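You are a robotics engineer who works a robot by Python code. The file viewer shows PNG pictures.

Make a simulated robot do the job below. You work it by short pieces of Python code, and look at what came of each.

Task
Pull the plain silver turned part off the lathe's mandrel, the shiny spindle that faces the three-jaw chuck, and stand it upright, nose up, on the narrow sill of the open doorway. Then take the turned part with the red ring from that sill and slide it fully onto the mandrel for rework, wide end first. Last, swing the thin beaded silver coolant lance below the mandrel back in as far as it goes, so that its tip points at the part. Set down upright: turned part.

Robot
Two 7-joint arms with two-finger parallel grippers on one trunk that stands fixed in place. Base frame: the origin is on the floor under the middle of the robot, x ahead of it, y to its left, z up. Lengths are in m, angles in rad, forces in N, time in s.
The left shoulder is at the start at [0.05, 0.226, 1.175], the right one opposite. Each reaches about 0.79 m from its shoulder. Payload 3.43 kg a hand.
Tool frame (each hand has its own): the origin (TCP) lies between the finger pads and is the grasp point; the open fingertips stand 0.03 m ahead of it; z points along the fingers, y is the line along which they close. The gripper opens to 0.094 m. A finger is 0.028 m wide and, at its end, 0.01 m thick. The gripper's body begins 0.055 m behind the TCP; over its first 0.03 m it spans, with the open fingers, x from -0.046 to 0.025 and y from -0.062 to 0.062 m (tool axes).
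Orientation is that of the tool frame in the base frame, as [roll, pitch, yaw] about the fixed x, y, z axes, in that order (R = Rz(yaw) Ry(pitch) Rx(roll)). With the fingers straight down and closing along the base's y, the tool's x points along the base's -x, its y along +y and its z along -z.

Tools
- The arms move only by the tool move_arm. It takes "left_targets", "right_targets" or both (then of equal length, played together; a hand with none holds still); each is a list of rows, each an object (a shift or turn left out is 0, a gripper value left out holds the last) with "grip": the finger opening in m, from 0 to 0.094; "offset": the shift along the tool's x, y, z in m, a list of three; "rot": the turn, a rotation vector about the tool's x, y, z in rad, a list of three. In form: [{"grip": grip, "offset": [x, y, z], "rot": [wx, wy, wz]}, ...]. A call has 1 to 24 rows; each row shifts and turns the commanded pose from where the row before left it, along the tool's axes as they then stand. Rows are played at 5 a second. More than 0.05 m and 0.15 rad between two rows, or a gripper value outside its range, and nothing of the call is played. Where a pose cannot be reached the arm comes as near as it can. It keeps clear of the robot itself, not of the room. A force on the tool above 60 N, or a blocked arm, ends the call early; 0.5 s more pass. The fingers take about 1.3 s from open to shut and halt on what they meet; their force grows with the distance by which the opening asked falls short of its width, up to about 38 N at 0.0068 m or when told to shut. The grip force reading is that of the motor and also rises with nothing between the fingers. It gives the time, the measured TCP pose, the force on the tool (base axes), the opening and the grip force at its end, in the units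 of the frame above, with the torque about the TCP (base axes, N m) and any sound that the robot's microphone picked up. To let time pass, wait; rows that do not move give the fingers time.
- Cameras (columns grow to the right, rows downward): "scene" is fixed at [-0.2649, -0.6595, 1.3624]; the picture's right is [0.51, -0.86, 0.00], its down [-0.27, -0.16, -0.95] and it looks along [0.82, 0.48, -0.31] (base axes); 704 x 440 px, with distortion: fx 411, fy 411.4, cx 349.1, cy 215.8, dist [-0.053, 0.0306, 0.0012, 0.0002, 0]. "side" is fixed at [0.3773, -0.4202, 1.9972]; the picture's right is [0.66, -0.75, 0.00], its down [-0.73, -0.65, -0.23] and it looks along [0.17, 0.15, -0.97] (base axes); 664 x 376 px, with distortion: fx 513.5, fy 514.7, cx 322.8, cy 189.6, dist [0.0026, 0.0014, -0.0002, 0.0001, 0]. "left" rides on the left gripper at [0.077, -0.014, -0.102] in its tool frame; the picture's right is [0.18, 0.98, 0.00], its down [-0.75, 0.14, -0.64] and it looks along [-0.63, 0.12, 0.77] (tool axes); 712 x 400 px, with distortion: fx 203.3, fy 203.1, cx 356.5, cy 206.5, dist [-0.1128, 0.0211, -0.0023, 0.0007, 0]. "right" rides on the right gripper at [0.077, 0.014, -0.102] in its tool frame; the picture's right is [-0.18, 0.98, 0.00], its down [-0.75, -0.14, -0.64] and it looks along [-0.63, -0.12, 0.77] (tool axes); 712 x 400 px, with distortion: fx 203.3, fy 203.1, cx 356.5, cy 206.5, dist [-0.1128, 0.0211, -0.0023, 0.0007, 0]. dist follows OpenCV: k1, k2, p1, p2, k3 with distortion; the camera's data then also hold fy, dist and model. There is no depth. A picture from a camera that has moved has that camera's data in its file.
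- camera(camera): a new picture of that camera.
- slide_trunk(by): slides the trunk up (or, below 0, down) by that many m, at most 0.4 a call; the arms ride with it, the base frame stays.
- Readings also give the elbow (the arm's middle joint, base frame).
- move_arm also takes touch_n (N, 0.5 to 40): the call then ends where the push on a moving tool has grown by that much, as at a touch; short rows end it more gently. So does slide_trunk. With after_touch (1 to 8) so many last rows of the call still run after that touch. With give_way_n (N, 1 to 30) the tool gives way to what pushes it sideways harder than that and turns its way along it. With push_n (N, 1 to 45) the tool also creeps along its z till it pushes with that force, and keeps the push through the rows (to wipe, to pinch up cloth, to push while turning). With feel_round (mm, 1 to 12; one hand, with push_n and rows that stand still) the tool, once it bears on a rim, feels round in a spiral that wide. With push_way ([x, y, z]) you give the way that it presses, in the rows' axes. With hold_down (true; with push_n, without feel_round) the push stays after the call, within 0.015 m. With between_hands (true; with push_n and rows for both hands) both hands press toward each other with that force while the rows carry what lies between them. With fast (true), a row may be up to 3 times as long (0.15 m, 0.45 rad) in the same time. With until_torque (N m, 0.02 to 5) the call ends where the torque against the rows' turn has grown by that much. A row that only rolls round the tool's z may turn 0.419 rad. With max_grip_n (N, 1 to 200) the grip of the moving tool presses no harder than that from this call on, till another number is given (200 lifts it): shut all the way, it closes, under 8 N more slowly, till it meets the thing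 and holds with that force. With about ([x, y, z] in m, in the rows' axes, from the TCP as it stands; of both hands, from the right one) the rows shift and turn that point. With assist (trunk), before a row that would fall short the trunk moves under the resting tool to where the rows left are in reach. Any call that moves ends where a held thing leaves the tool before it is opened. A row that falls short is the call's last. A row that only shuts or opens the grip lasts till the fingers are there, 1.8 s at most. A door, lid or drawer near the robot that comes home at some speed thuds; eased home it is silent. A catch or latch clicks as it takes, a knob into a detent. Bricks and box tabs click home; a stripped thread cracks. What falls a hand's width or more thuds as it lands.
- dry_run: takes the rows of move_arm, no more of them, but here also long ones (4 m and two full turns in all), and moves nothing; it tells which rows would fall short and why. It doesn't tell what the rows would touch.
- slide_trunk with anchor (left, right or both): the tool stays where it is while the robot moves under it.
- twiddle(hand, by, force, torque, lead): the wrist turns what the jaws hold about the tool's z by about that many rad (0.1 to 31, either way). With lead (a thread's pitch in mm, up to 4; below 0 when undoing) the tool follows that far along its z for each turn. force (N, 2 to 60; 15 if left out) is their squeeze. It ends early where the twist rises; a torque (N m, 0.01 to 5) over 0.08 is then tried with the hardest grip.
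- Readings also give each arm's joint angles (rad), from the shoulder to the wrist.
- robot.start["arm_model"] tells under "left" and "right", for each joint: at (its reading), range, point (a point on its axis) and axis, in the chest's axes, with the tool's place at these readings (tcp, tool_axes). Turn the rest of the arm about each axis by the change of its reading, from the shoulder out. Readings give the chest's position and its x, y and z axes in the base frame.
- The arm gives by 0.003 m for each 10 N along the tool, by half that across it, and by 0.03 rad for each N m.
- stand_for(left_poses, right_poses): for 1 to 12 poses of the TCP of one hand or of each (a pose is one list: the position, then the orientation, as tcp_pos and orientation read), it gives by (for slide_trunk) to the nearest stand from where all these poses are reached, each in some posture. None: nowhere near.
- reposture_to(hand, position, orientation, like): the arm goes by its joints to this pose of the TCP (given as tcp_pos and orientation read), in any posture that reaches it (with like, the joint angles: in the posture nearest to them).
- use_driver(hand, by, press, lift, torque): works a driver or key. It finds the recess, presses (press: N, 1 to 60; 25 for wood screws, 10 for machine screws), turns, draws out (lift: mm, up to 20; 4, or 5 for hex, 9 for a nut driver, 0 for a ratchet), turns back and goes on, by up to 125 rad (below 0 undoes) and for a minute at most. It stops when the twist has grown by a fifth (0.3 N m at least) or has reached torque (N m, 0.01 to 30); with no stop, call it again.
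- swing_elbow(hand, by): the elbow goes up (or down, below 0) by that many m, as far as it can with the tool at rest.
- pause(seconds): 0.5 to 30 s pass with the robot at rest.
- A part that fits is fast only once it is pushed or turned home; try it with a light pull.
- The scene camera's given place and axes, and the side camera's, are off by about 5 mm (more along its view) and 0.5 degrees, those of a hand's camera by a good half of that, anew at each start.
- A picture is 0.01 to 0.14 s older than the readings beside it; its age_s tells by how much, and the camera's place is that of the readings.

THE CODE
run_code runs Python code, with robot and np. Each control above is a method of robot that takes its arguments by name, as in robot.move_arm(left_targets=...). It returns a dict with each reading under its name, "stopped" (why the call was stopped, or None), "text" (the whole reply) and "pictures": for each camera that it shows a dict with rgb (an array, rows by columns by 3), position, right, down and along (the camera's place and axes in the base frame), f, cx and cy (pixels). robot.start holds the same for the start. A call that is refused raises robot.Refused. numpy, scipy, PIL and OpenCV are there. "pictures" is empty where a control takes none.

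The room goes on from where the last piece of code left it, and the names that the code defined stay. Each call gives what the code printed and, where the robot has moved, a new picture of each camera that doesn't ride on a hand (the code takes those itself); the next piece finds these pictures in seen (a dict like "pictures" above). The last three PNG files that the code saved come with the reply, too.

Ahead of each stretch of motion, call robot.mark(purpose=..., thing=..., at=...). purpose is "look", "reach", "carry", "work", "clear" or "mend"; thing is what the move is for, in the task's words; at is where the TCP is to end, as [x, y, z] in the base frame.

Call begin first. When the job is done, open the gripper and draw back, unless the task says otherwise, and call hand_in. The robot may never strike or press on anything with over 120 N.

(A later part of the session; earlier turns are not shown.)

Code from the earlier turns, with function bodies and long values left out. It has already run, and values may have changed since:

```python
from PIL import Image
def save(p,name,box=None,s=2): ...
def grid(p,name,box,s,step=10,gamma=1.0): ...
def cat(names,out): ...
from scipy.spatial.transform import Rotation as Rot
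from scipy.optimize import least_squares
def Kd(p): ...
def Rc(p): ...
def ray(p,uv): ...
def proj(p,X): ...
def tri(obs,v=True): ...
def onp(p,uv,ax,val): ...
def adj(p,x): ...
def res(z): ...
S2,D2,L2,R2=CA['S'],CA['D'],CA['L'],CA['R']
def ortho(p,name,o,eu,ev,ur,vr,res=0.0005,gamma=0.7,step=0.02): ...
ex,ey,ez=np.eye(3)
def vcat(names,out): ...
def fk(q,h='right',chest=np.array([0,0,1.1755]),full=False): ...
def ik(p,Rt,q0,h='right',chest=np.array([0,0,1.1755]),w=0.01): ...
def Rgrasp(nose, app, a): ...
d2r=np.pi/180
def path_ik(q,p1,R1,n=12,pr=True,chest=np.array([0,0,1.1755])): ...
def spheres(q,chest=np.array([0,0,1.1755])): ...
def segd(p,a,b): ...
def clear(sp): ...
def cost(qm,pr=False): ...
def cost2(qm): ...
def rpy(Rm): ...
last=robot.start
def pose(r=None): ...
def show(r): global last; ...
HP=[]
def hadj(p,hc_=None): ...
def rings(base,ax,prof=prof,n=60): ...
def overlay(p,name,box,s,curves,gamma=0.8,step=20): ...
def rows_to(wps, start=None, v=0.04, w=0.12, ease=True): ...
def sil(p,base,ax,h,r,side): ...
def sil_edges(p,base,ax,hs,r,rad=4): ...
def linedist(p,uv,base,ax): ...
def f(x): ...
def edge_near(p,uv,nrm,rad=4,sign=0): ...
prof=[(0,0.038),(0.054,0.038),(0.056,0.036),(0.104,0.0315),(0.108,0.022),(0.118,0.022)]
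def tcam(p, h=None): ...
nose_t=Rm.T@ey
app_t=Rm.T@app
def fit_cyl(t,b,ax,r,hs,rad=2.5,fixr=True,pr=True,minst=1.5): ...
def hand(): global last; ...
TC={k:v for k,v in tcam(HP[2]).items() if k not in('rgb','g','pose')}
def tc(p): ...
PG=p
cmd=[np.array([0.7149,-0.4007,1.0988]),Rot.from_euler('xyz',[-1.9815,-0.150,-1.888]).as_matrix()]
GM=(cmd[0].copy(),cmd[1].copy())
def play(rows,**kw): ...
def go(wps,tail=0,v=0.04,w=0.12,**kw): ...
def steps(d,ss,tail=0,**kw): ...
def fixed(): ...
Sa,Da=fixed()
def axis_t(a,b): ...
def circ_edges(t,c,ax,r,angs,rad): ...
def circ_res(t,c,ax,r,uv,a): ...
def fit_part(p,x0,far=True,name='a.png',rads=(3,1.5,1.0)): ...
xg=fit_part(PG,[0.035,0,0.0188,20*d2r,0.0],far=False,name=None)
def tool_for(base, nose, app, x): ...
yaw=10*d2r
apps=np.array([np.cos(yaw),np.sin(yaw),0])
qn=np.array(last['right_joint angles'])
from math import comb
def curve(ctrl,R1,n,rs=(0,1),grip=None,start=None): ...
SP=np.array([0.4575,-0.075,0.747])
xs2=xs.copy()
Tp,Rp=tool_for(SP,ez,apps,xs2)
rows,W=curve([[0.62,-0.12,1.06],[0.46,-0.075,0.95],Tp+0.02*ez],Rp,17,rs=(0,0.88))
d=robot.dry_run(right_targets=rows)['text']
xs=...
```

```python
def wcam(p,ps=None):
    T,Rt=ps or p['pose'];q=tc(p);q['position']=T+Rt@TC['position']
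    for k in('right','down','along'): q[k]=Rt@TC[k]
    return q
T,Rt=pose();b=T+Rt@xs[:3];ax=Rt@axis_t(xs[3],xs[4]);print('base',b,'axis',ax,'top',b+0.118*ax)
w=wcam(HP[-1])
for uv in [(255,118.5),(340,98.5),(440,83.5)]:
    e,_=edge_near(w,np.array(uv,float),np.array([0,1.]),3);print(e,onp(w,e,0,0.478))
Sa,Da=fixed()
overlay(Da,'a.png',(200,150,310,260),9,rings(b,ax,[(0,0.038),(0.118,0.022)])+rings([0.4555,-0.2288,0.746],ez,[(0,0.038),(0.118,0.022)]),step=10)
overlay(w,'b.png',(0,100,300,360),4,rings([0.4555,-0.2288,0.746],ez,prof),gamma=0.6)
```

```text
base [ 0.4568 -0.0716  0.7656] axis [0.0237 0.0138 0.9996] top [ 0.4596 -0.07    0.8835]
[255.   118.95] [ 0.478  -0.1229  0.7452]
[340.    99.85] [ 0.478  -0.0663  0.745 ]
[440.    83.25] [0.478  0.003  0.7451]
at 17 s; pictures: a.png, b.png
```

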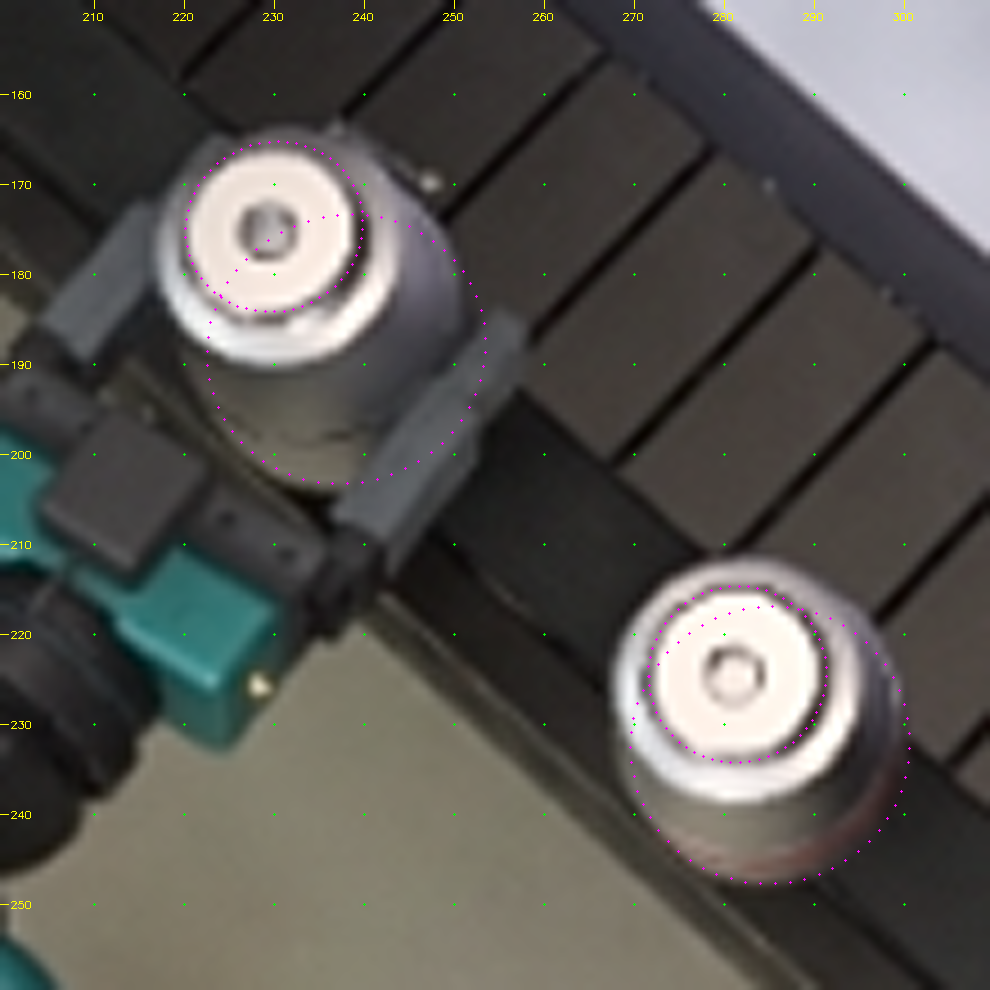

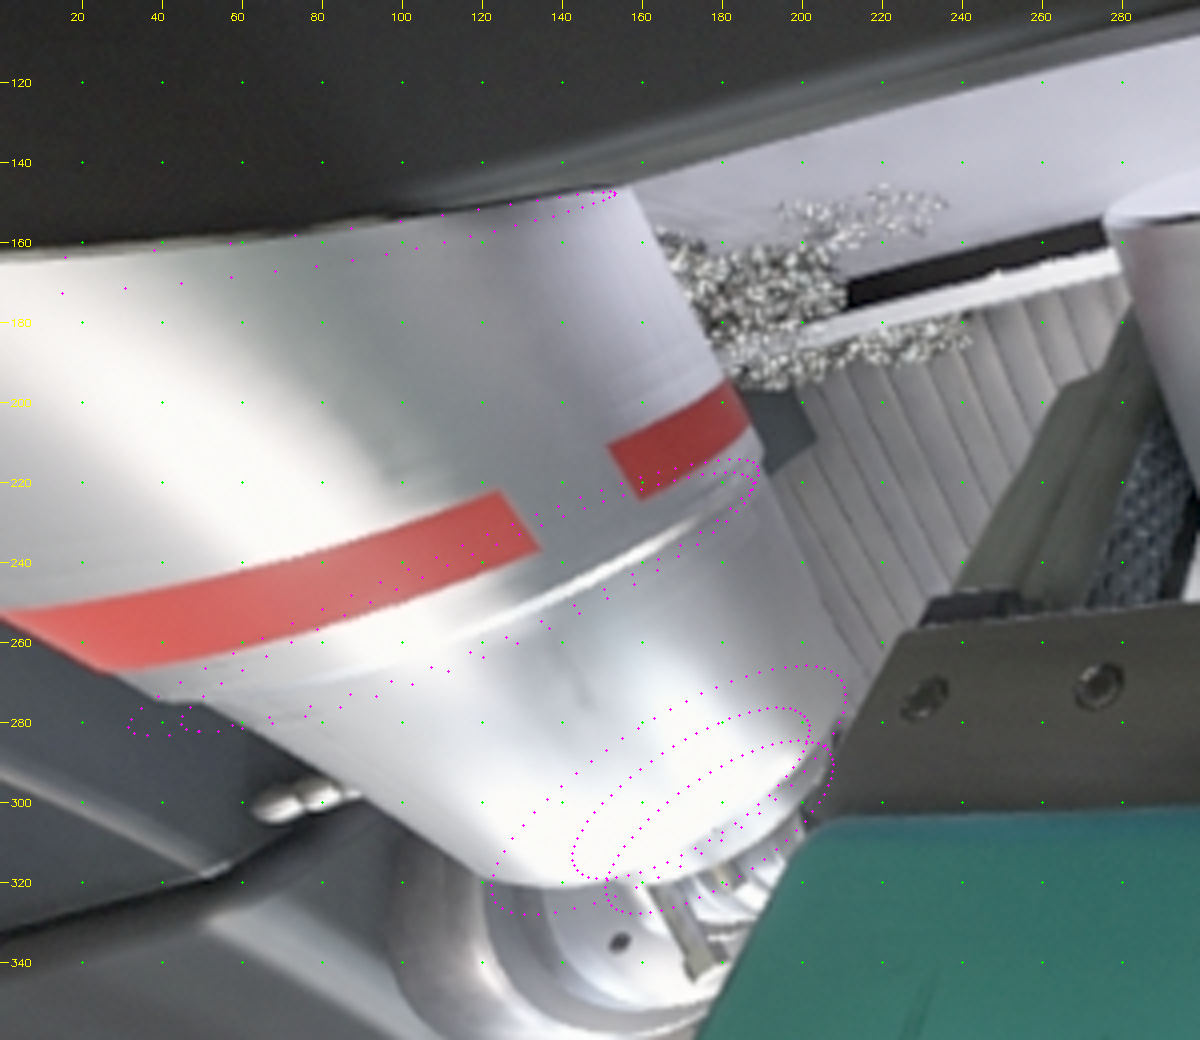

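```python
Rn=Rot.from_rotvec([0.009,-0.018,0]).as_matrix()@cmd[1]
c0=cmd[0].copy()
r=go([(c0+[-0.0003,0,-0.015],Rn),(c0+[-0.0003,0,-0.018],Rn),(c0+[-0.0003,0,-0.020],Rn),(c0+[-0.0003,0,-0.0215],Rn),(c0+[-0.0003,0,-0.023],Rn),(c0+[-0.0003,0,-0.0245],Rn)],v=0.005,touch_n=5)
p=hand();save(p,'r.png')
```

```text
stopped: None t 19.4
   right_tcp_pos [0.4508, -0.0723, 0.7846]
   right_orientation [3.097, 1.332, -3.01]
   right_wrist_force [0.1, 1.0, -4.3]
   right_ft_torque [0.07, 0.05, -0.02]
   right_width 0.0792
   right_grasp_force 36.0
   right_joint angles [0.658, 0.536, -1.691, 1.691, -0.819, -1.173, 1.918]
   right_elbow [0.2138, -0.3658, 0.9571]
   right joints allow a turn about the tool's z of [1.745, -5.411]
   chest position [0.0005, -0.0006, 1.1752]
   meas-cmd (array([-0.0008,  0.0029,  0.0026]), array([ 0.0054, -0.003 ,  0.0003]))
at 19 s; pictures: scene, side, r.png
```

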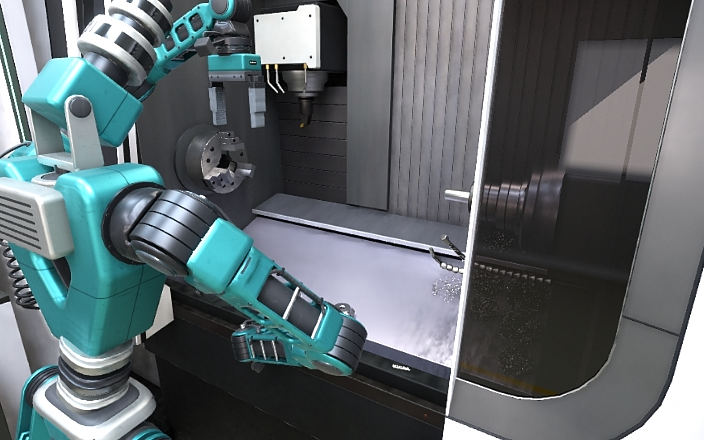

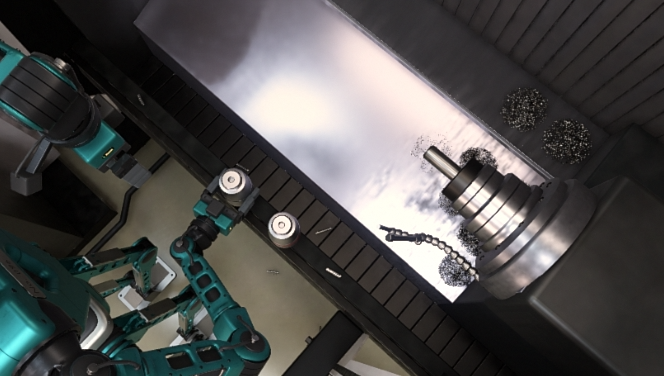

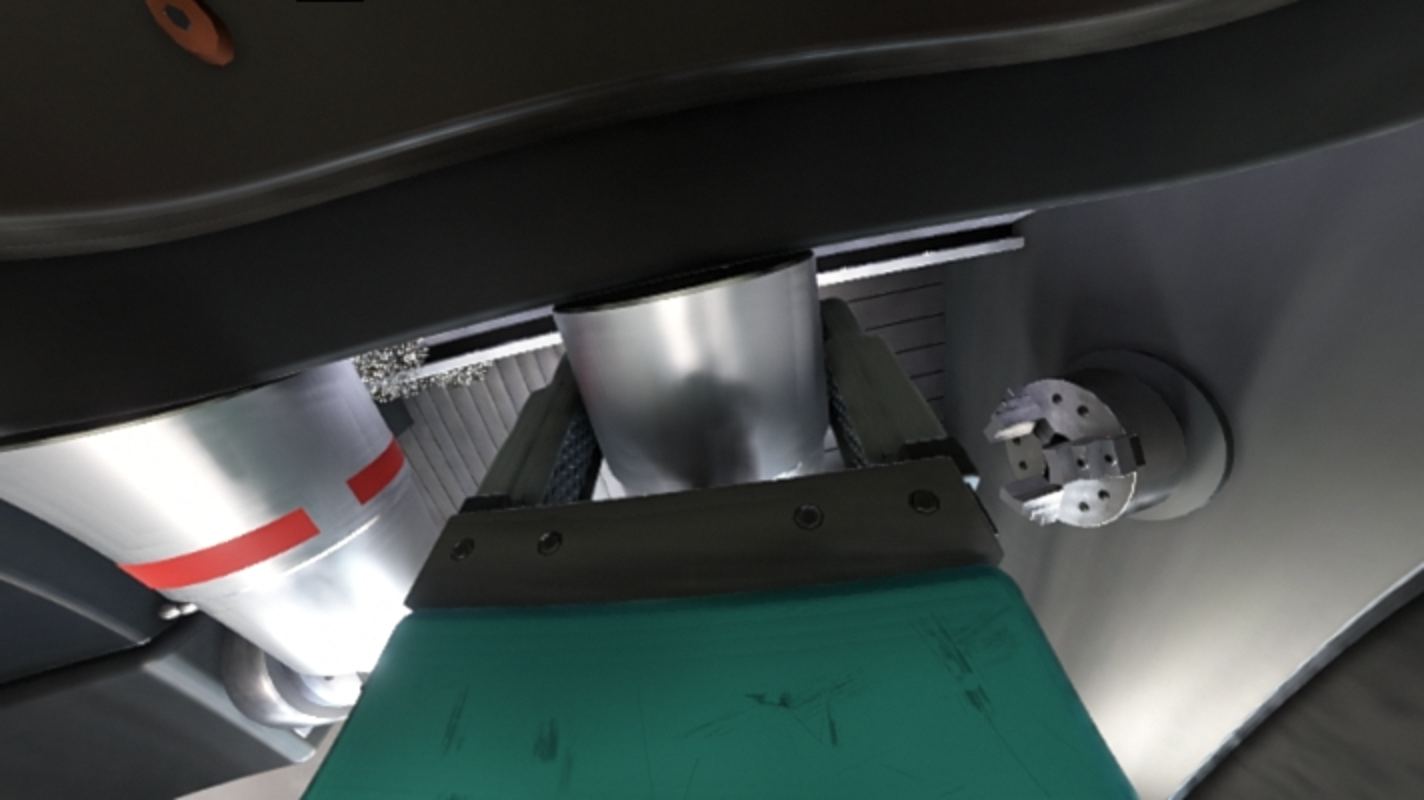

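```python
r=steps(-ez,[0.0008,0.0008],tail=3,touch_n=6)
```

```text
stopped: None t 20.7
   right_tcp_pos [0.4511, -0.0723, 0.7843]
   right_orientation [3.084, 1.334, -3.026]
   right_wrist_force [1.3, 0.7, 0.1]
   right_mean force [0.8, 0.35, -0.05]
   right_ft_torque [0.19, 0.02, 0.01]
   right_width 0.0792
   right_grasp_force 36.1
   right_joint angles [0.656, 0.536, -1.691, 1.688, -0.824, -1.169, 1.927]
   right_elbow [0.2147, -0.3646, 0.9559]
   right joints allow a turn about the tool's z of [1.745, -5.411]
   chest position [0.0001, -0.0005, 1.1752]
   meas-cmd (array([-0.0005,  0.0029,  0.0039]), array([ 0.0087, -0.0047, -0.0031]))
at 21 s; pictures: scene, side
```

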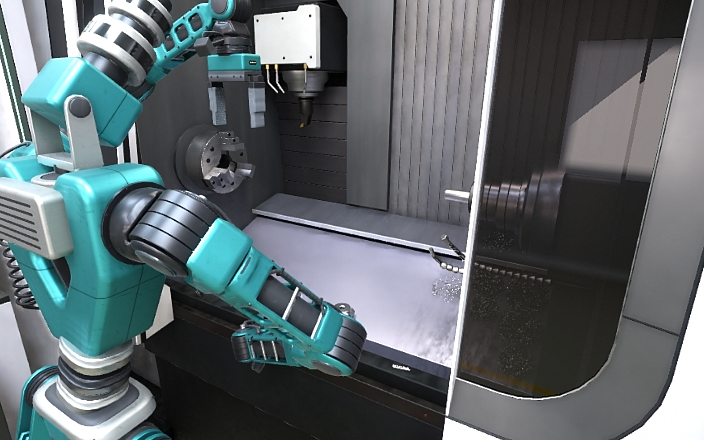

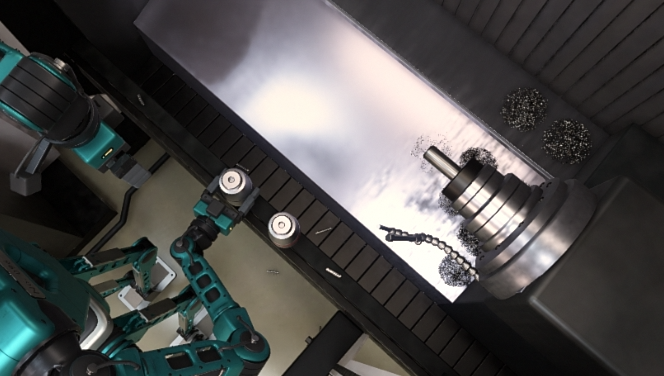

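```python
cmd[0]=np.array([0.451,-0.0723,0.7843])
RP=np.array([0.457,-0.2288,0.745]);SPn=np.array([0.4565,-0.0712,0.745])
xr=np.array([0,0,0,20*d2r,0]);xr[:3]=-0.043*nose_t+0.006*app_t
Tr,Rr_=tool_for(RP,ez,ex,xr);print(Tr,xr)
c0=cmd[0].copy();preR=Tr-0.082*ex+0.008*ez
A1=c0-0.055*apps+0.006*ez
rowsA=rows_to([(c0-0.008*apps+0.001*ez,cmd[1]),(c0-0.028*apps+0.003*ez,cmd[1]),(A1,cmd[1])],start=(c0,cmd[1].copy()))
rowsB,W=curve([A1-0.065*apps+0.006*ez,preR-0.02*ex+0.02*ey,preR],Rr_,9,start=(A1,cmd[1].copy()))
W=W[1:]
rowsB=rows_to(W,start=(A1,cmd[1].copy()))
for T,Rt in W:
    tips=[T+Rt@[sx*0.014,sy*yy,0.03] for sx in(-1,1) for sy in(-1,1) for yy in(0.047,0.057)]
    print(T,[round(float(min(np.linalg.norm((t-c)[:2]) for t in tips)-0.04),3) for c in(SPn,RP)])
print(robot.dry_run(right_targets=rowsA+rowsB)['text'])
robot.mark(purpose='clear',thing='plain silver turned part',at=A1.tolist())
r=play([{'grip':0.094}]);p=hand();save(p,'r.png')
x_=fit_part(p,xs,far=False,name=None)
```

```text
[ 0.451  -0.2288  0.788 ] [ 0.0384 -0.      0.0203  0.3491  0.    ]
max step 0.02524238744557514 0.030140445743758102
[ 0.3765 -0.0906  0.7923] [0.024, 0.055]
[ 0.3609 -0.1101  0.7939] [0.03, 0.047]
[ 0.3534 -0.1341  0.7949] [0.036, 0.037]
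[ 0.3513 -0.1593  0.7955] [0.042, 0.03]
[ 0.3531 -0.1844  0.7959] [0.051, 0.029]
[ 0.3587 -0.209   0.796 ] [0.064, 0.029]
[ 0.3651 -0.2236  0.796 ] [0.072, 0.032]
[ 0.369  -0.2288  0.796 ] [0.074, 0.032]
every row is in reach
stopped: None t 21.4
   right_tcp_pos [0.4499, -0.0718, 0.7849]
   right_orientation [3.083, 1.334, -3.025]
   right_wrist_force [-0.2, 0.3, -0.8]
   right_mean force [0.59, 0.42, -0.68]
   right_ft_torque [0.02, 0.0, 0.0]
   right_width 0.094
   right_grasp_force 0.1
   right_joint angles [0.654, 0.538, -1.691, 1.689, -0.826, -1.169, 1.927]
   right_elbow [0.2094, -0.3624, 0.9579]
   right joints allow a turn about the tool's z of [1.745, -5.411]
   chest position [0.0003, 0.0005, 1.1753]
   meas-cmd (array([-0.0011,  0.0005,  0.0006]), array([ 0.0089, -0.0046, -0.0011]))
base [ 0.0366 -0.0003  0.0156] lean deg 12.835517636690431 side 0.6916533876360995 n 24 11 rms 0.1378174957474249
at 21 s; pictures: scene, side, r.png
```

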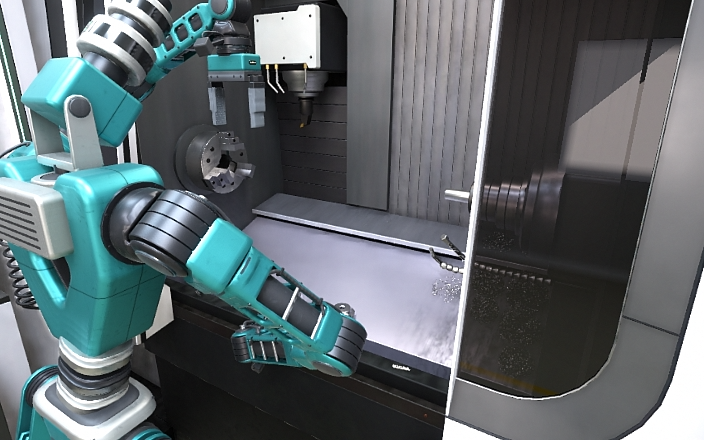

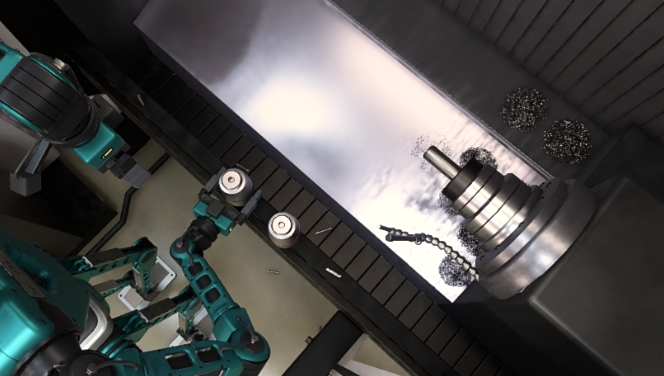

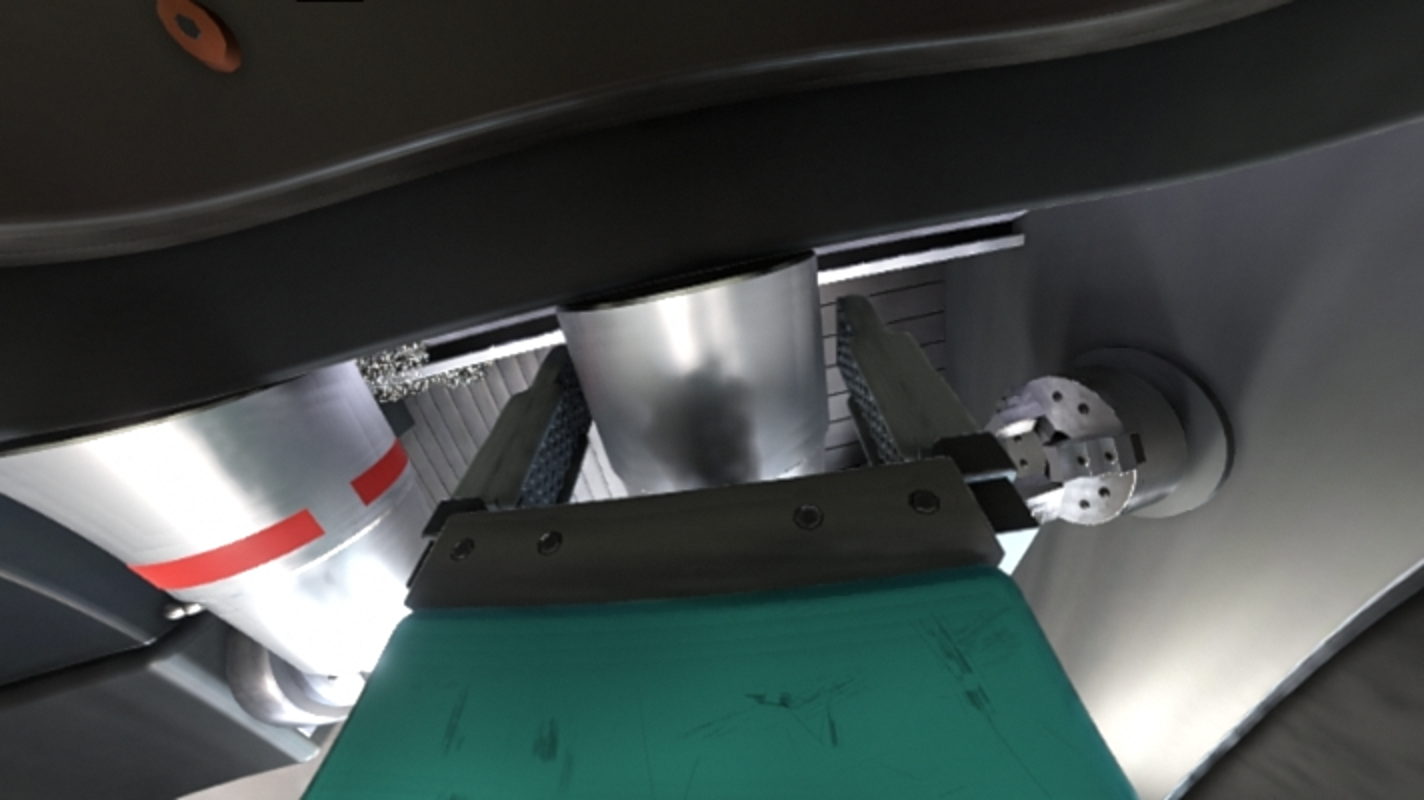

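```python
cmd[1]=Rot.from_rotvec([0.007,-0.003,-0.001]).as_matrix()@cmd[1]
c0=cmd[0].copy()
rows=rows_to([(c0-0.008*apps+0.001*ez,cmd[1]),(c0-0.028*apps+0.003*ez,cmd[1]),(A1,cmd[1])]+W,start=(c0,cmd[1].copy()))
robot.mark(purpose='reach',thing='turned part with the red ring',at=Tr.tolist())
r=play(rows);p=hand();save(p,'r.png')
T,Rt=pose();b=Rt.T@(RP-T);a=Rt.T@ez
x_=fit_part(p,[*b,np.arctan2(-a[2],-a[0]),a[1]],far=False);print(T+Rt@x_[:3],Rt@axis_t(*x_[3:]))
```

```text
stopped: None t 24.0
   right_tcp_pos [0.3688, -0.2292, 0.7951]
   right_orientation [-3.135, 1.222, -3.139]
   right_wrist_force [-0.5, 0.1, 1.3]
   right_ft_torque [-0.03, 0.0, 0.01]
   right_width 0.094
   right_grasp_force 0.0
   right_joint angles [0.569, 1.004, -1.749, 2.054, -0.845, -1.279, 2.023]
   right_elbow [0.1443, -0.4702, 1.0211]
   right joints allow a turn about the tool's z of [1.047, -5.411]
   chest position [0.0003, -0.0011, 1.1743]
   meas-cmd (array([-0.0002, -0.0004, -0.0009]), array([-0.0023, -0.0003, -0.0036]))
base [0.0153 0.0015 0.1017] lean deg 21.81666780876224 side 0.37254137743071986 n 23 11 rms 0.35471729071719293
[ 0.4592 -0.2282  0.746 ] [-0.0319  0.0089  0.9995]
at 24 s; pictures: scene, side, r.png, a.png
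```

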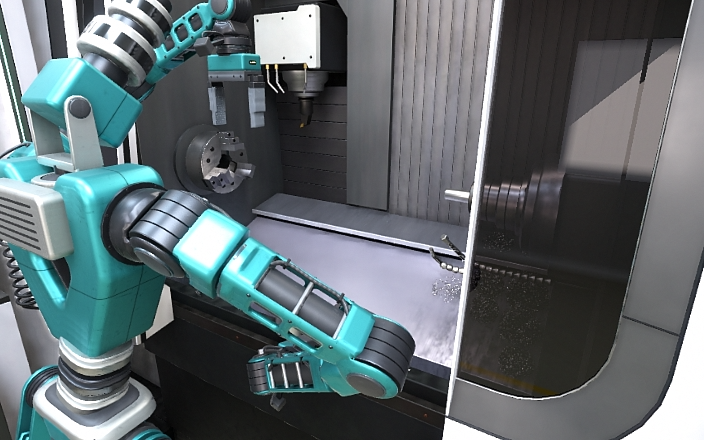

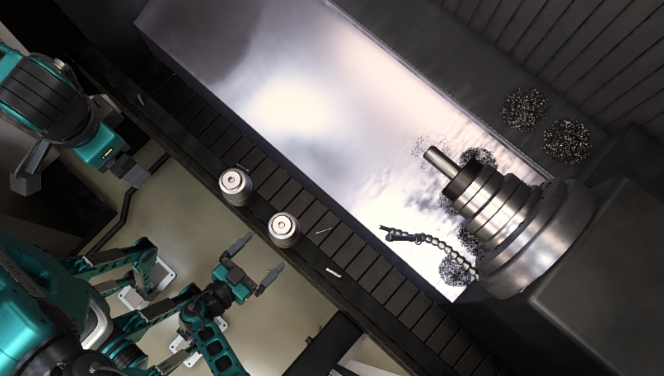

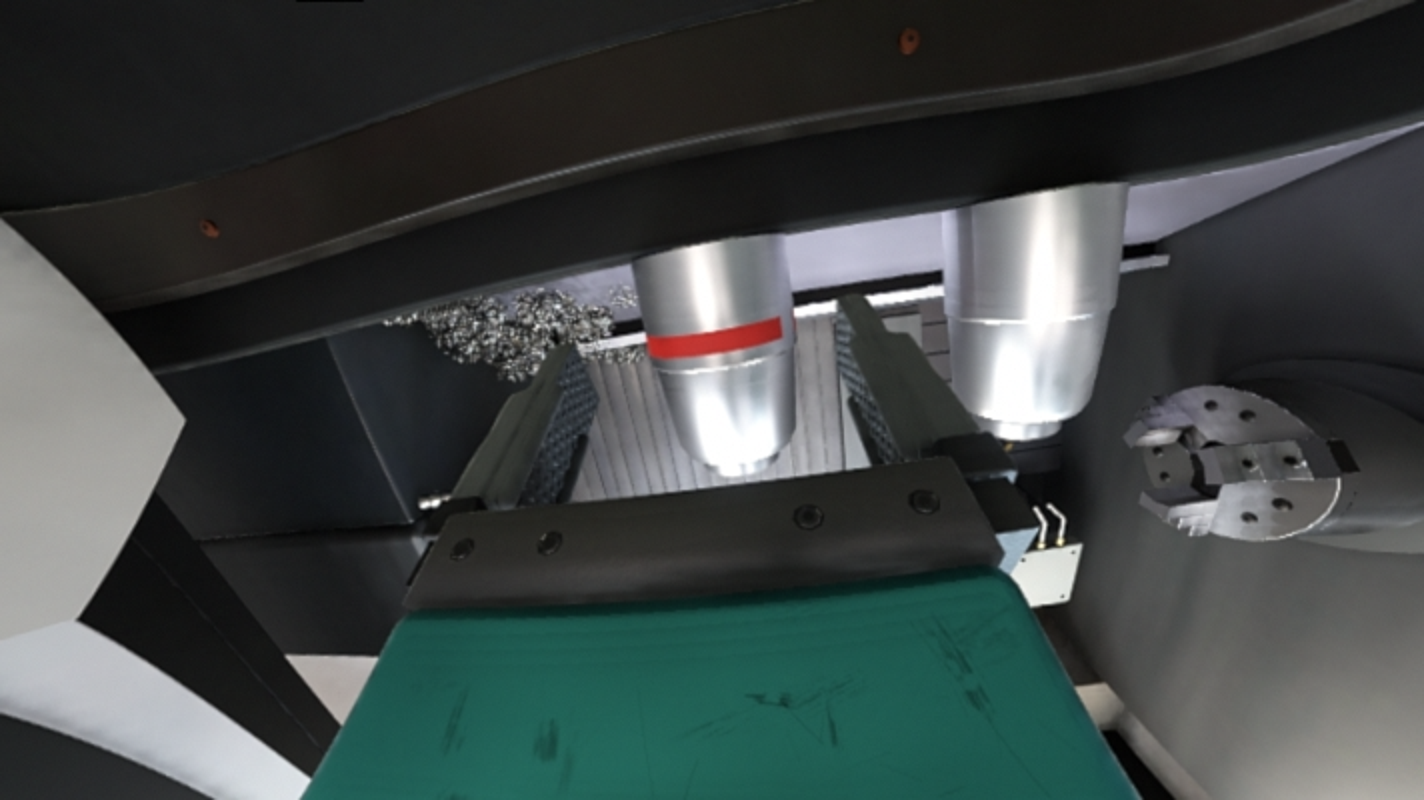

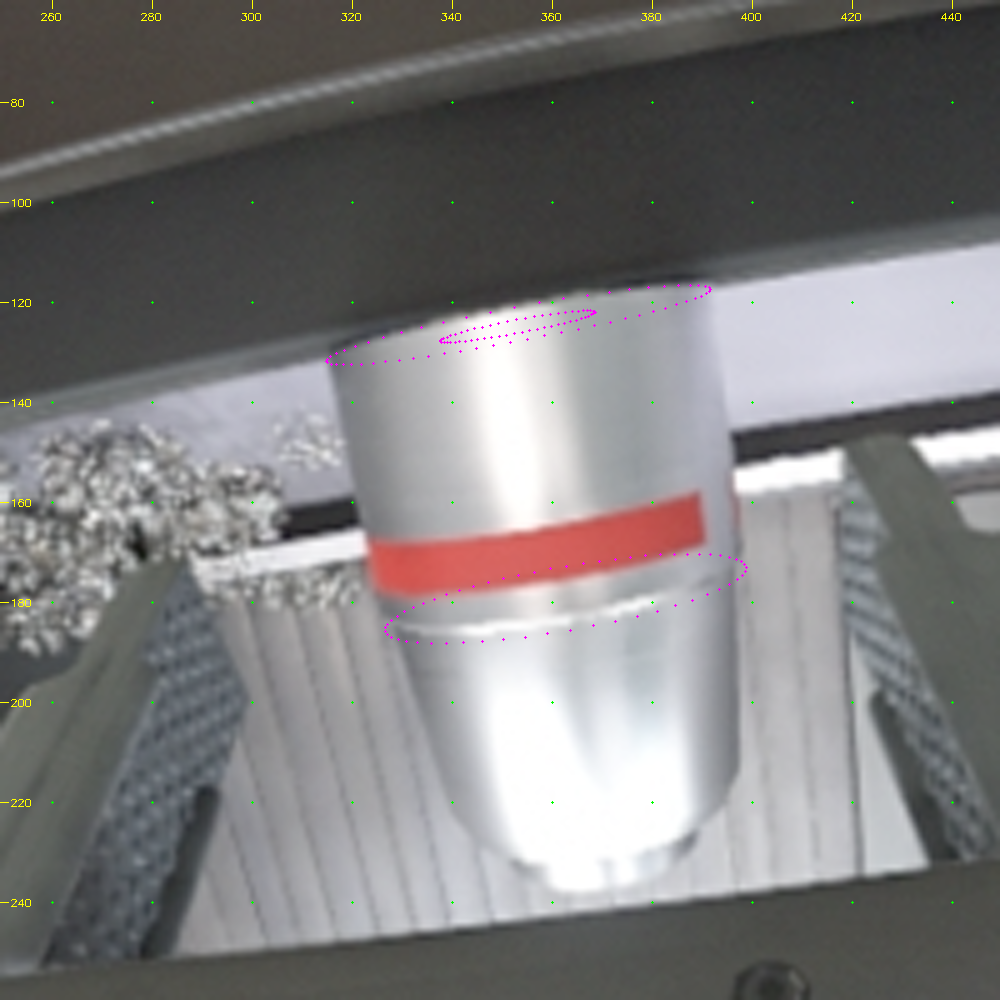

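```python
Tr=np.array([0.4535,-0.2280,0.7858])
c0=cmd[0].copy();d=Tr-c0
r=go([(c0+d*s,cmd[1].copy()) for s in(0.15,0.42,0.7,0.9,1.0)])
p=hand();T,Rt=pose();b=Rt.T@(np.array([0.458,-0.228,0.7455])-T);a=Rt.T@ez
xr=fit_part(p,[*b,np.arctan2(-a[2],-a[0]),a[1]],far=False)
mid=xr[:3]+0.04*axis_t(*xr[3:]);print(mid)
if abs(mid[1])<0.003 and -0.002<mid[2]<0.011:
    r=play([{'offset':[0,float(mid[1]),0],'grip':0.086},{'grip':0.0},{},{}])
    p=hand();xr=fit_part(p,xr,far=False)
```

```text
stopped: None t 25.3
   right_tcp_pos [0.451, -0.2295, 0.7861]
   right_orientation [-3.135, 1.222, -3.139]
   right_wrist_force [0.0, -0.6, 0.3]
   right_ft_torque [-0.04, 0.0, -0.02]
   right_width 0.094
   right_grasp_force 0.0
   right_joint angles [0.688, 0.904, -1.679, 1.843, -0.703, -1.105, 2.019]
   right_elbow [0.1787, -0.4513, 1.0181]
   right joints allow a turn about the tool's z of [3.142, -5.411]
   chest position [-0.0004, 0.0001, 1.1759]
   meas-cmd (array([-0.0025, -0.0015,  0.0003]), array([-0.0023, -0.0003, -0.0036]))
base [0.0367 0.0014 0.0196] lean deg 19.982136901043983 side -0.016916172628454757 n 24 11 rms 0.19467880414723396
[-0.0009  0.0014  0.0059]
stopped: None t 26.4
   right_tcp_pos [0.452, -0.2269, 0.7846]
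   right_orientation [-3.133, 1.224, -3.137]
   right_wrist_force [1.2, -0.1, -0.3]
   right_mean force [0.1, -0.72, 0.03]
   right_ft_torque [-0.02, -0.01, 0.01]
   right_width 0.0793
   right_grasp_force 38.5
   right_joint angles [0.684, 0.899, -1.676, 1.841, -0.705, -1.11, 2.016]
   right_elbow [0.1754, -0.452, 1.017]
   right joints allow a turn about the tool's z of [3.142, -5.411]
   chest position [-0.0004, 0.0001, 1.1758]
   meas-cmd (array([-0.0015, -0.0003, -0.0012]), array([-0.0029, -0.0023, -0.0035]))
base [0.0372 0.0008 0.0172] lean deg 19.79986861061641 side -0.004272457447649507 n 22 11 rms 0.4339503033816118
at 26 s; pictures: scene, side, a.png
```

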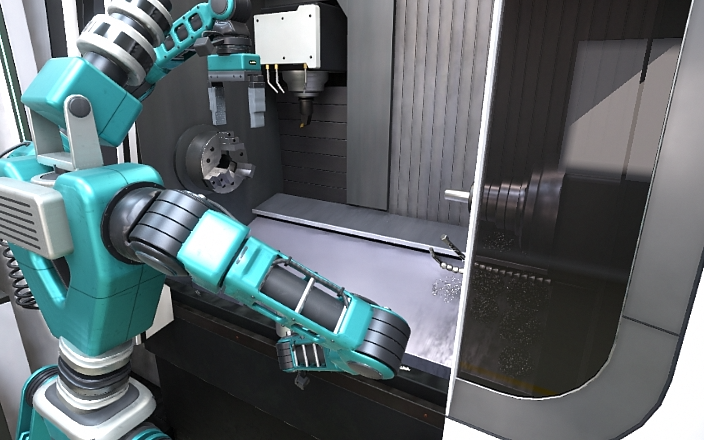

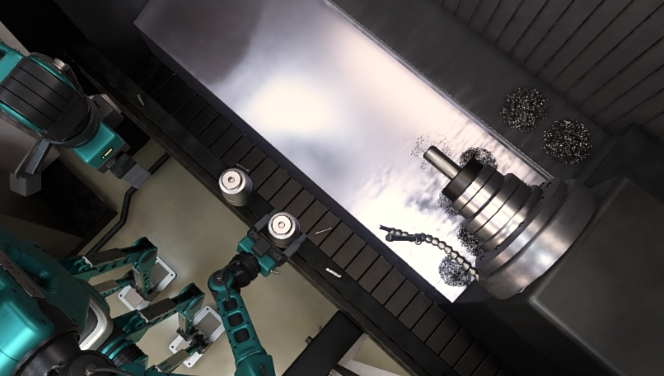

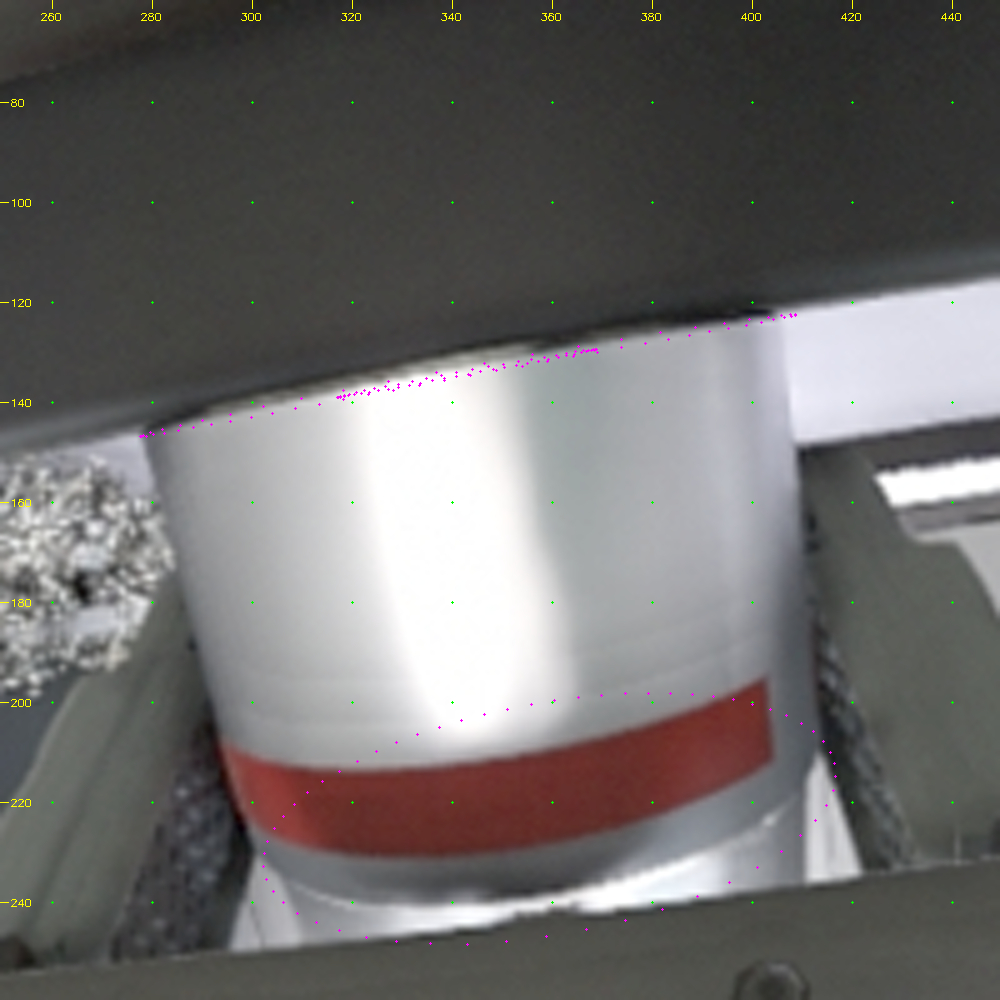

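```python
xr=np.array([0.0367,0,0.0196,20*d2r,0])
MA=GM[0]+GM[1]@xg[:3];print('seated base',MA)
pit=15*d2r;app2=np.array([np.cos(pit),0,-np.sin(pit)])
Ti,Ri=tool_for([MA[0],-0.357,MA[2]+0.002],ey,app2,xr);Ri=Rot.from_rotvec([0.007,0,0]).as_matrix()@Ri
cmd[0]=np.array([0.4517,-0.2275,0.7853]);cmd[1]=pose()[1]
c0=cmd[0].copy()
rows,W=curve([c0+0.17*ez,[0.62,-0.22,1.09],Ti],Ri,17,rs=(0.1,0.95))
q=np.array(last['right_joint angles'])
for T,Rt in W:
    q,e=ik(T,Rt,q);ps=fk(q,full=True)[2];print(T.round(3),'cam',(T+Rt@[0.085,0.015,-0.11]).round(3),'el',ps[3].round(2),q.round(2))
d=robot.dry_run(right_targets=rows)['text'];print(d)
if d.startswith('every'):
    robot.mark(purpose='carry',thing='turned part with the red ring',at=Ti.tolist())
    r=play(rows);p=hand();save(p,'r.png');x1=fit_part(p,xr,far=False,rads=(2,1.2,1))
```

```text
seated base [ 0.7203 -0.439   1.0965]
max step 0.03112076984603132 0.12569208430955386
[ 0.452 -0.227  0.793] cam [ 0.32  -0.212  0.751] el [ 0.18 -0.45  1.02] [ 0.69  0.91 -1.67  1.87 -0.69 -1.11  2.  ]
[ 0.453 -0.227  0.813] cam [ 0.321 -0.212  0.77 ] el [ 0.18 -0.46  1.03] [ 0.72  0.94 -1.66  1.93 -0.65 -1.12  1.96]
[ 0.458 -0.227  0.844] cam [ 0.326 -0.215  0.801] el [ 0.18 -0.47  1.04] [ 0.78  0.98 -1.65  2.02 -0.56 -1.15  1.83]
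[ 0.467 -0.227  0.874] cam [ 0.333 -0.222  0.832] el [ 0.19 -0.47  1.06] [ 0.87  1.   -1.65  2.09 -0.44 -1.19  1.64]
[ 0.478 -0.228  0.902] cam [ 0.344 -0.23   0.863] el [ 0.2  -0.47  1.07] [ 0.96  1.   -1.65  2.13 -0.32 -1.23  1.45]
[ 0.493 -0.229  0.93 ] cam [ 0.358 -0.238  0.894] el [ 0.21 -0.47  1.08] [ 1.05  0.99 -1.64  2.15 -0.2  -1.27  1.27]
[ 0.509 -0.23   0.956] cam [ 0.374 -0.246  0.924] el [ 0.22 -0.47  1.1 ] [ 1.14  0.98 -1.63  2.14 -0.09 -1.3   1.11]
[ 0.528 -0.232  0.981] cam [ 0.393 -0.254  0.953] el [ 0.23 -0.46  1.11] [ 1.23  0.95 -1.63  2.11  0.   -1.32  0.94]
[ 0.549 -0.236  1.004] cam [ 0.414 -0.263  0.981] el [ 0.24 -0.46  1.12] [ 1.31  0.93 -1.63  2.06  0.08 -1.33  0.79]
[ 0.571 -0.241  1.025] cam [ 0.436 -0.272  1.008] el [ 0.25 -0.45  1.14] [ 1.39  0.89 -1.63  1.99  0.15 -1.32  0.64]
[ 0.595 -0.247  1.045] cam [ 0.46  -0.283  1.034] el [ 0.26 -0.44  1.15] [ 1.45  0.86 -1.65  1.91  0.19 -1.3   0.49]
[ 0.619 -0.256  1.062] cam [ 0.485 -0.294  1.058] el [ 0.27 -0.44  1.16] [ 1.51  0.83 -1.67  1.81  0.23 -1.26  0.35]
[ 0.644 -0.267  1.076] cam [ 0.511 -0.307  1.08 ] el [ 0.28 -0.43  1.17] [ 1.56  0.79 -1.69  1.7   0.25 -1.21  0.21]
[ 0.67  -0.28   1.088] cam [ 0.537 -0.322  1.099] el [ 0.28 -0.42  1.18] [ 1.6   0.76 -1.72  1.58  0.27 -1.14  0.08]
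[ 0.694 -0.298  1.096] cam [ 0.562 -0.34   1.115] el [ 0.29 -0.41  1.19] [ 1.63  0.72 -1.76  1.46  0.27 -1.06 -0.04]
[ 0.709 -0.31   1.099] cam [ 0.577 -0.353  1.119] el [ 0.29 -0.41  1.19] [ 1.63  0.71 -1.76  1.37  0.28 -1.   -0.07]
[ 0.715 -0.316  1.1  ] cam [ 0.583 -0.358  1.12 ] el [ 0.29 -0.41  1.19] [ 1.63  0.7  -1.76  1.34  0.29 -0.97 -0.08]
every row is in reach
stopped: None t 31.0
   right_tcp_pos [0.715, -0.3147, 1.0987]
   right_orientation [-1.823, -0.084, -1.908]
   right_wrist_force [-0.1, -0.2, -10.6]
   right_ft_torque [-0.17, 0.04, -0.01]
   right_width 0.079
   right_grasp_force 37.5
   right_joint angles [1.627, 0.698, -1.759, 1.337, 0.288, -0.976, -0.091]
   right_elbow [0.295, -0.4082, 1.1865]
   right joints allow a turn about the tool's z of [4.887, -3.316]
   chest position [0.0014, -0.0002, 1.1755]
   meas-cmd (array([ 0.0004,  0.0011, -0.0013]), array([-0.0008,  0.0037,  0.0004]))
base [ 0.0369 -0.0009  0.0194] lean deg 19.934822347792377 side 0.3338301044093729 n 22 11 rms 0.2316798542744204
at 31 s; pictures: scene, side, r.png, a.png
```

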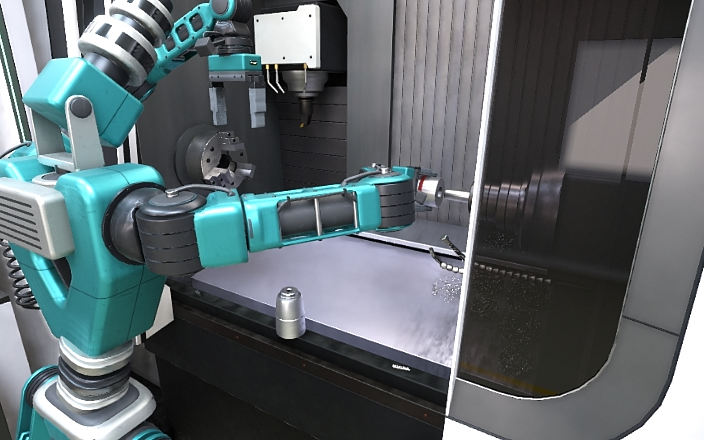

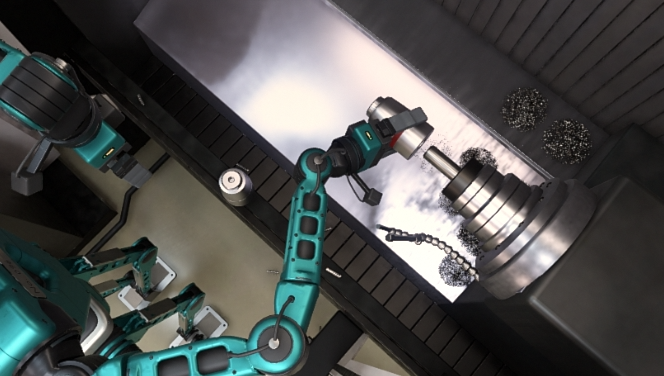

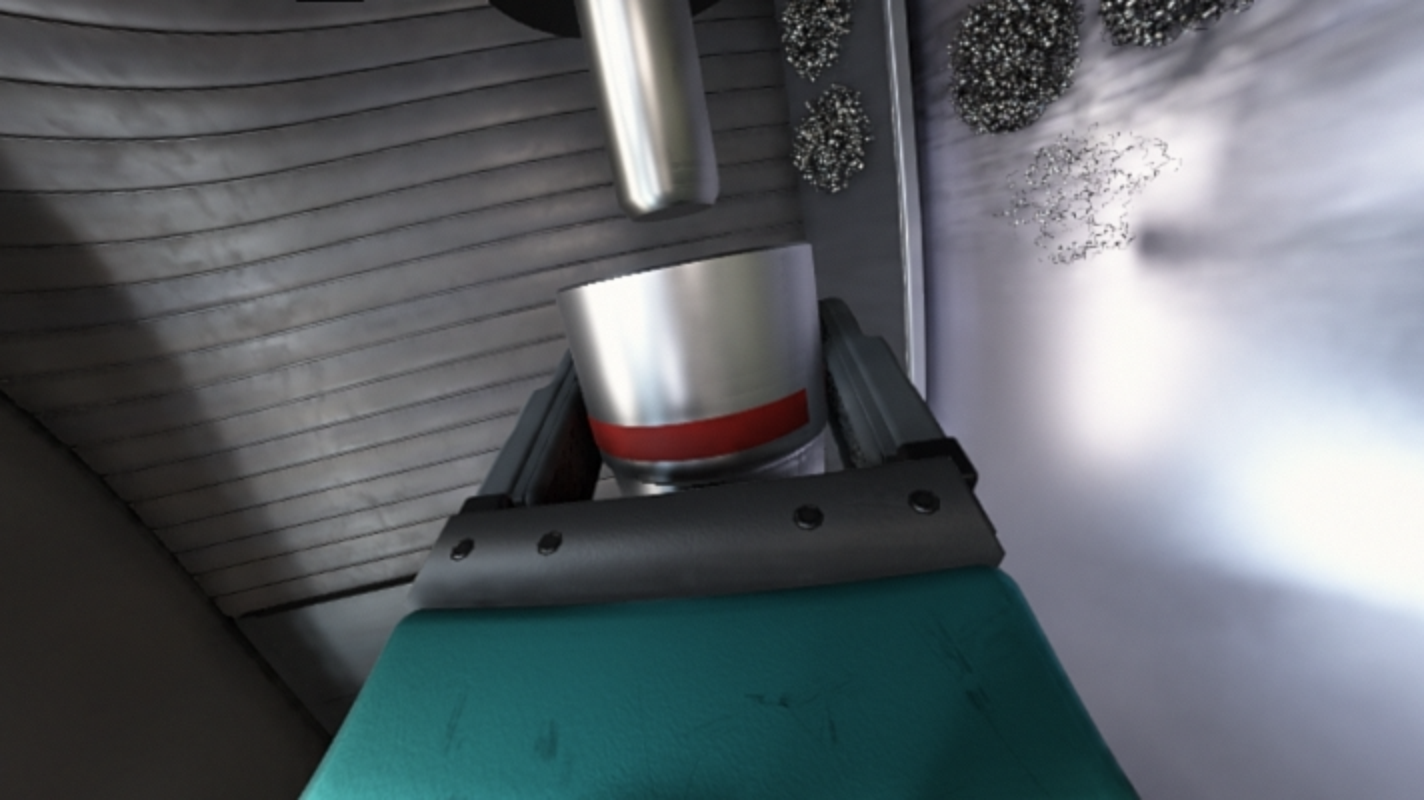

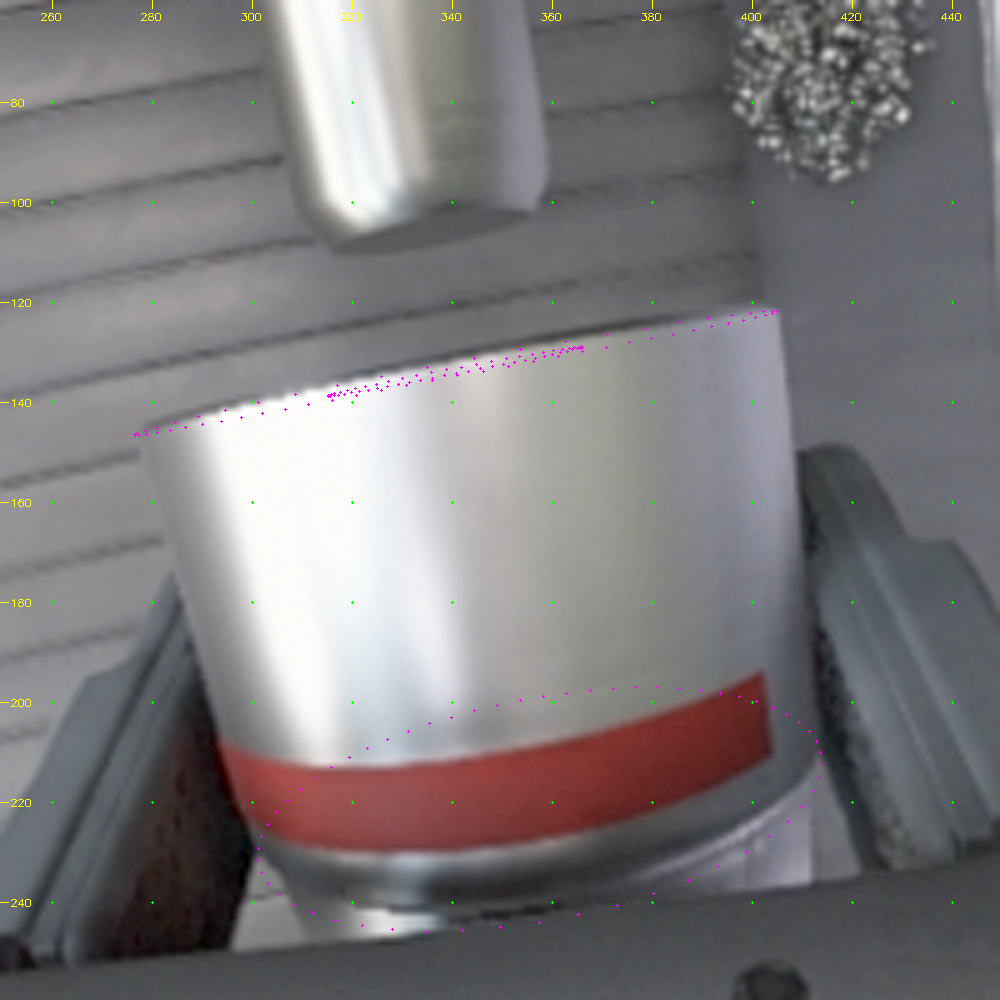

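```python
Sa,Da=fixed();w=wcam(HP[-1]);T,Rt=pose()
b=T+Rt@x1[:3];ax=Rt@axis_t(*x1[3:]);print(b,ax)
def centre_line(p,base,r,hs,rad):
    e=sil_edges(p,base,ey,hs,r,rad);out=[]
    v=p['position']-base;v[1]=0;v/=np.linalg.norm(v);wv=np.cross(ey,v)
    for i in range(0,len(e),2):
        if e[i][3]>1.5 and e[i+1][3]>1.5:
            a_,b_=linedist(p,e[i][0],base,ey),linedist(p,e[i+1][0],base,ey);out.append((base[1]+e[i][2],(b_-a_)/2*1000,(a_+b_)*1000))
    print('dir',wv);print(np.array(out).T.round(3))
B=np.array([0.719,-0.44,1.0968])
centre_line(w,B,0.014,np.arange(0.025,0.064,0.005),2.5);centre_line(w,B,0.0377,np.arange(0.088,0.11,0.004),2.5)
centre_line(Da,B,0.014,np.arange(0.02,0.062,0.005),1.5);centre_line(Da,B,0.0375,np.arange(0.088,0.12,0.004),1.5)
ortho(Da,'b.png',[0,0,1.097],ey,ex,(-0.21,-0.50),(0.79,0.64),res=0.00025,gamma=0.8,step=0.01)
im=Image.open('b.png');im.save('a.png')
```

```text
[ 0.7207 -0.356   1.0978] [-0.0008  1.      0.0003]
dir [ 0.1407 -0.      0.99  ]
[]
dir [ 0.1407 -0.      0.99  ]
[[-0.352 -0.348 -0.344 -0.34  -0.336 -0.332]
 [ 0.866  0.779  1.103  0.974  1.055  1.037]
 [74.696 74.498 75.233 75.065 74.921 74.916]]
dir [ 0.9348 -0.      0.3552]
[[-0.42  -0.415 -0.41  -0.405 -0.4   -0.395 -0.39  -0.385 -0.38 ]
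 [-1.428 -1.385 -1.386 -1.342 -1.343 -1.299 -1.345 -1.302 -1.123]
 [28.907 28.996 28.997 28.908 28.909 28.82  28.731 29.    28.82 ]]
dir [ 0.9348 -0.      0.3552]
[[-0.352 -0.348 -0.344 -0.34  -0.336 -0.332 -0.328]
 [-0.227 -0.271 -0.316 -0.36  -0.449 -0.63  -1.119]
 [75.276 75.188 75.099 75.011 74.833 74.838 73.86 ]]
at 31 s; pictures: b.png, a.png
```

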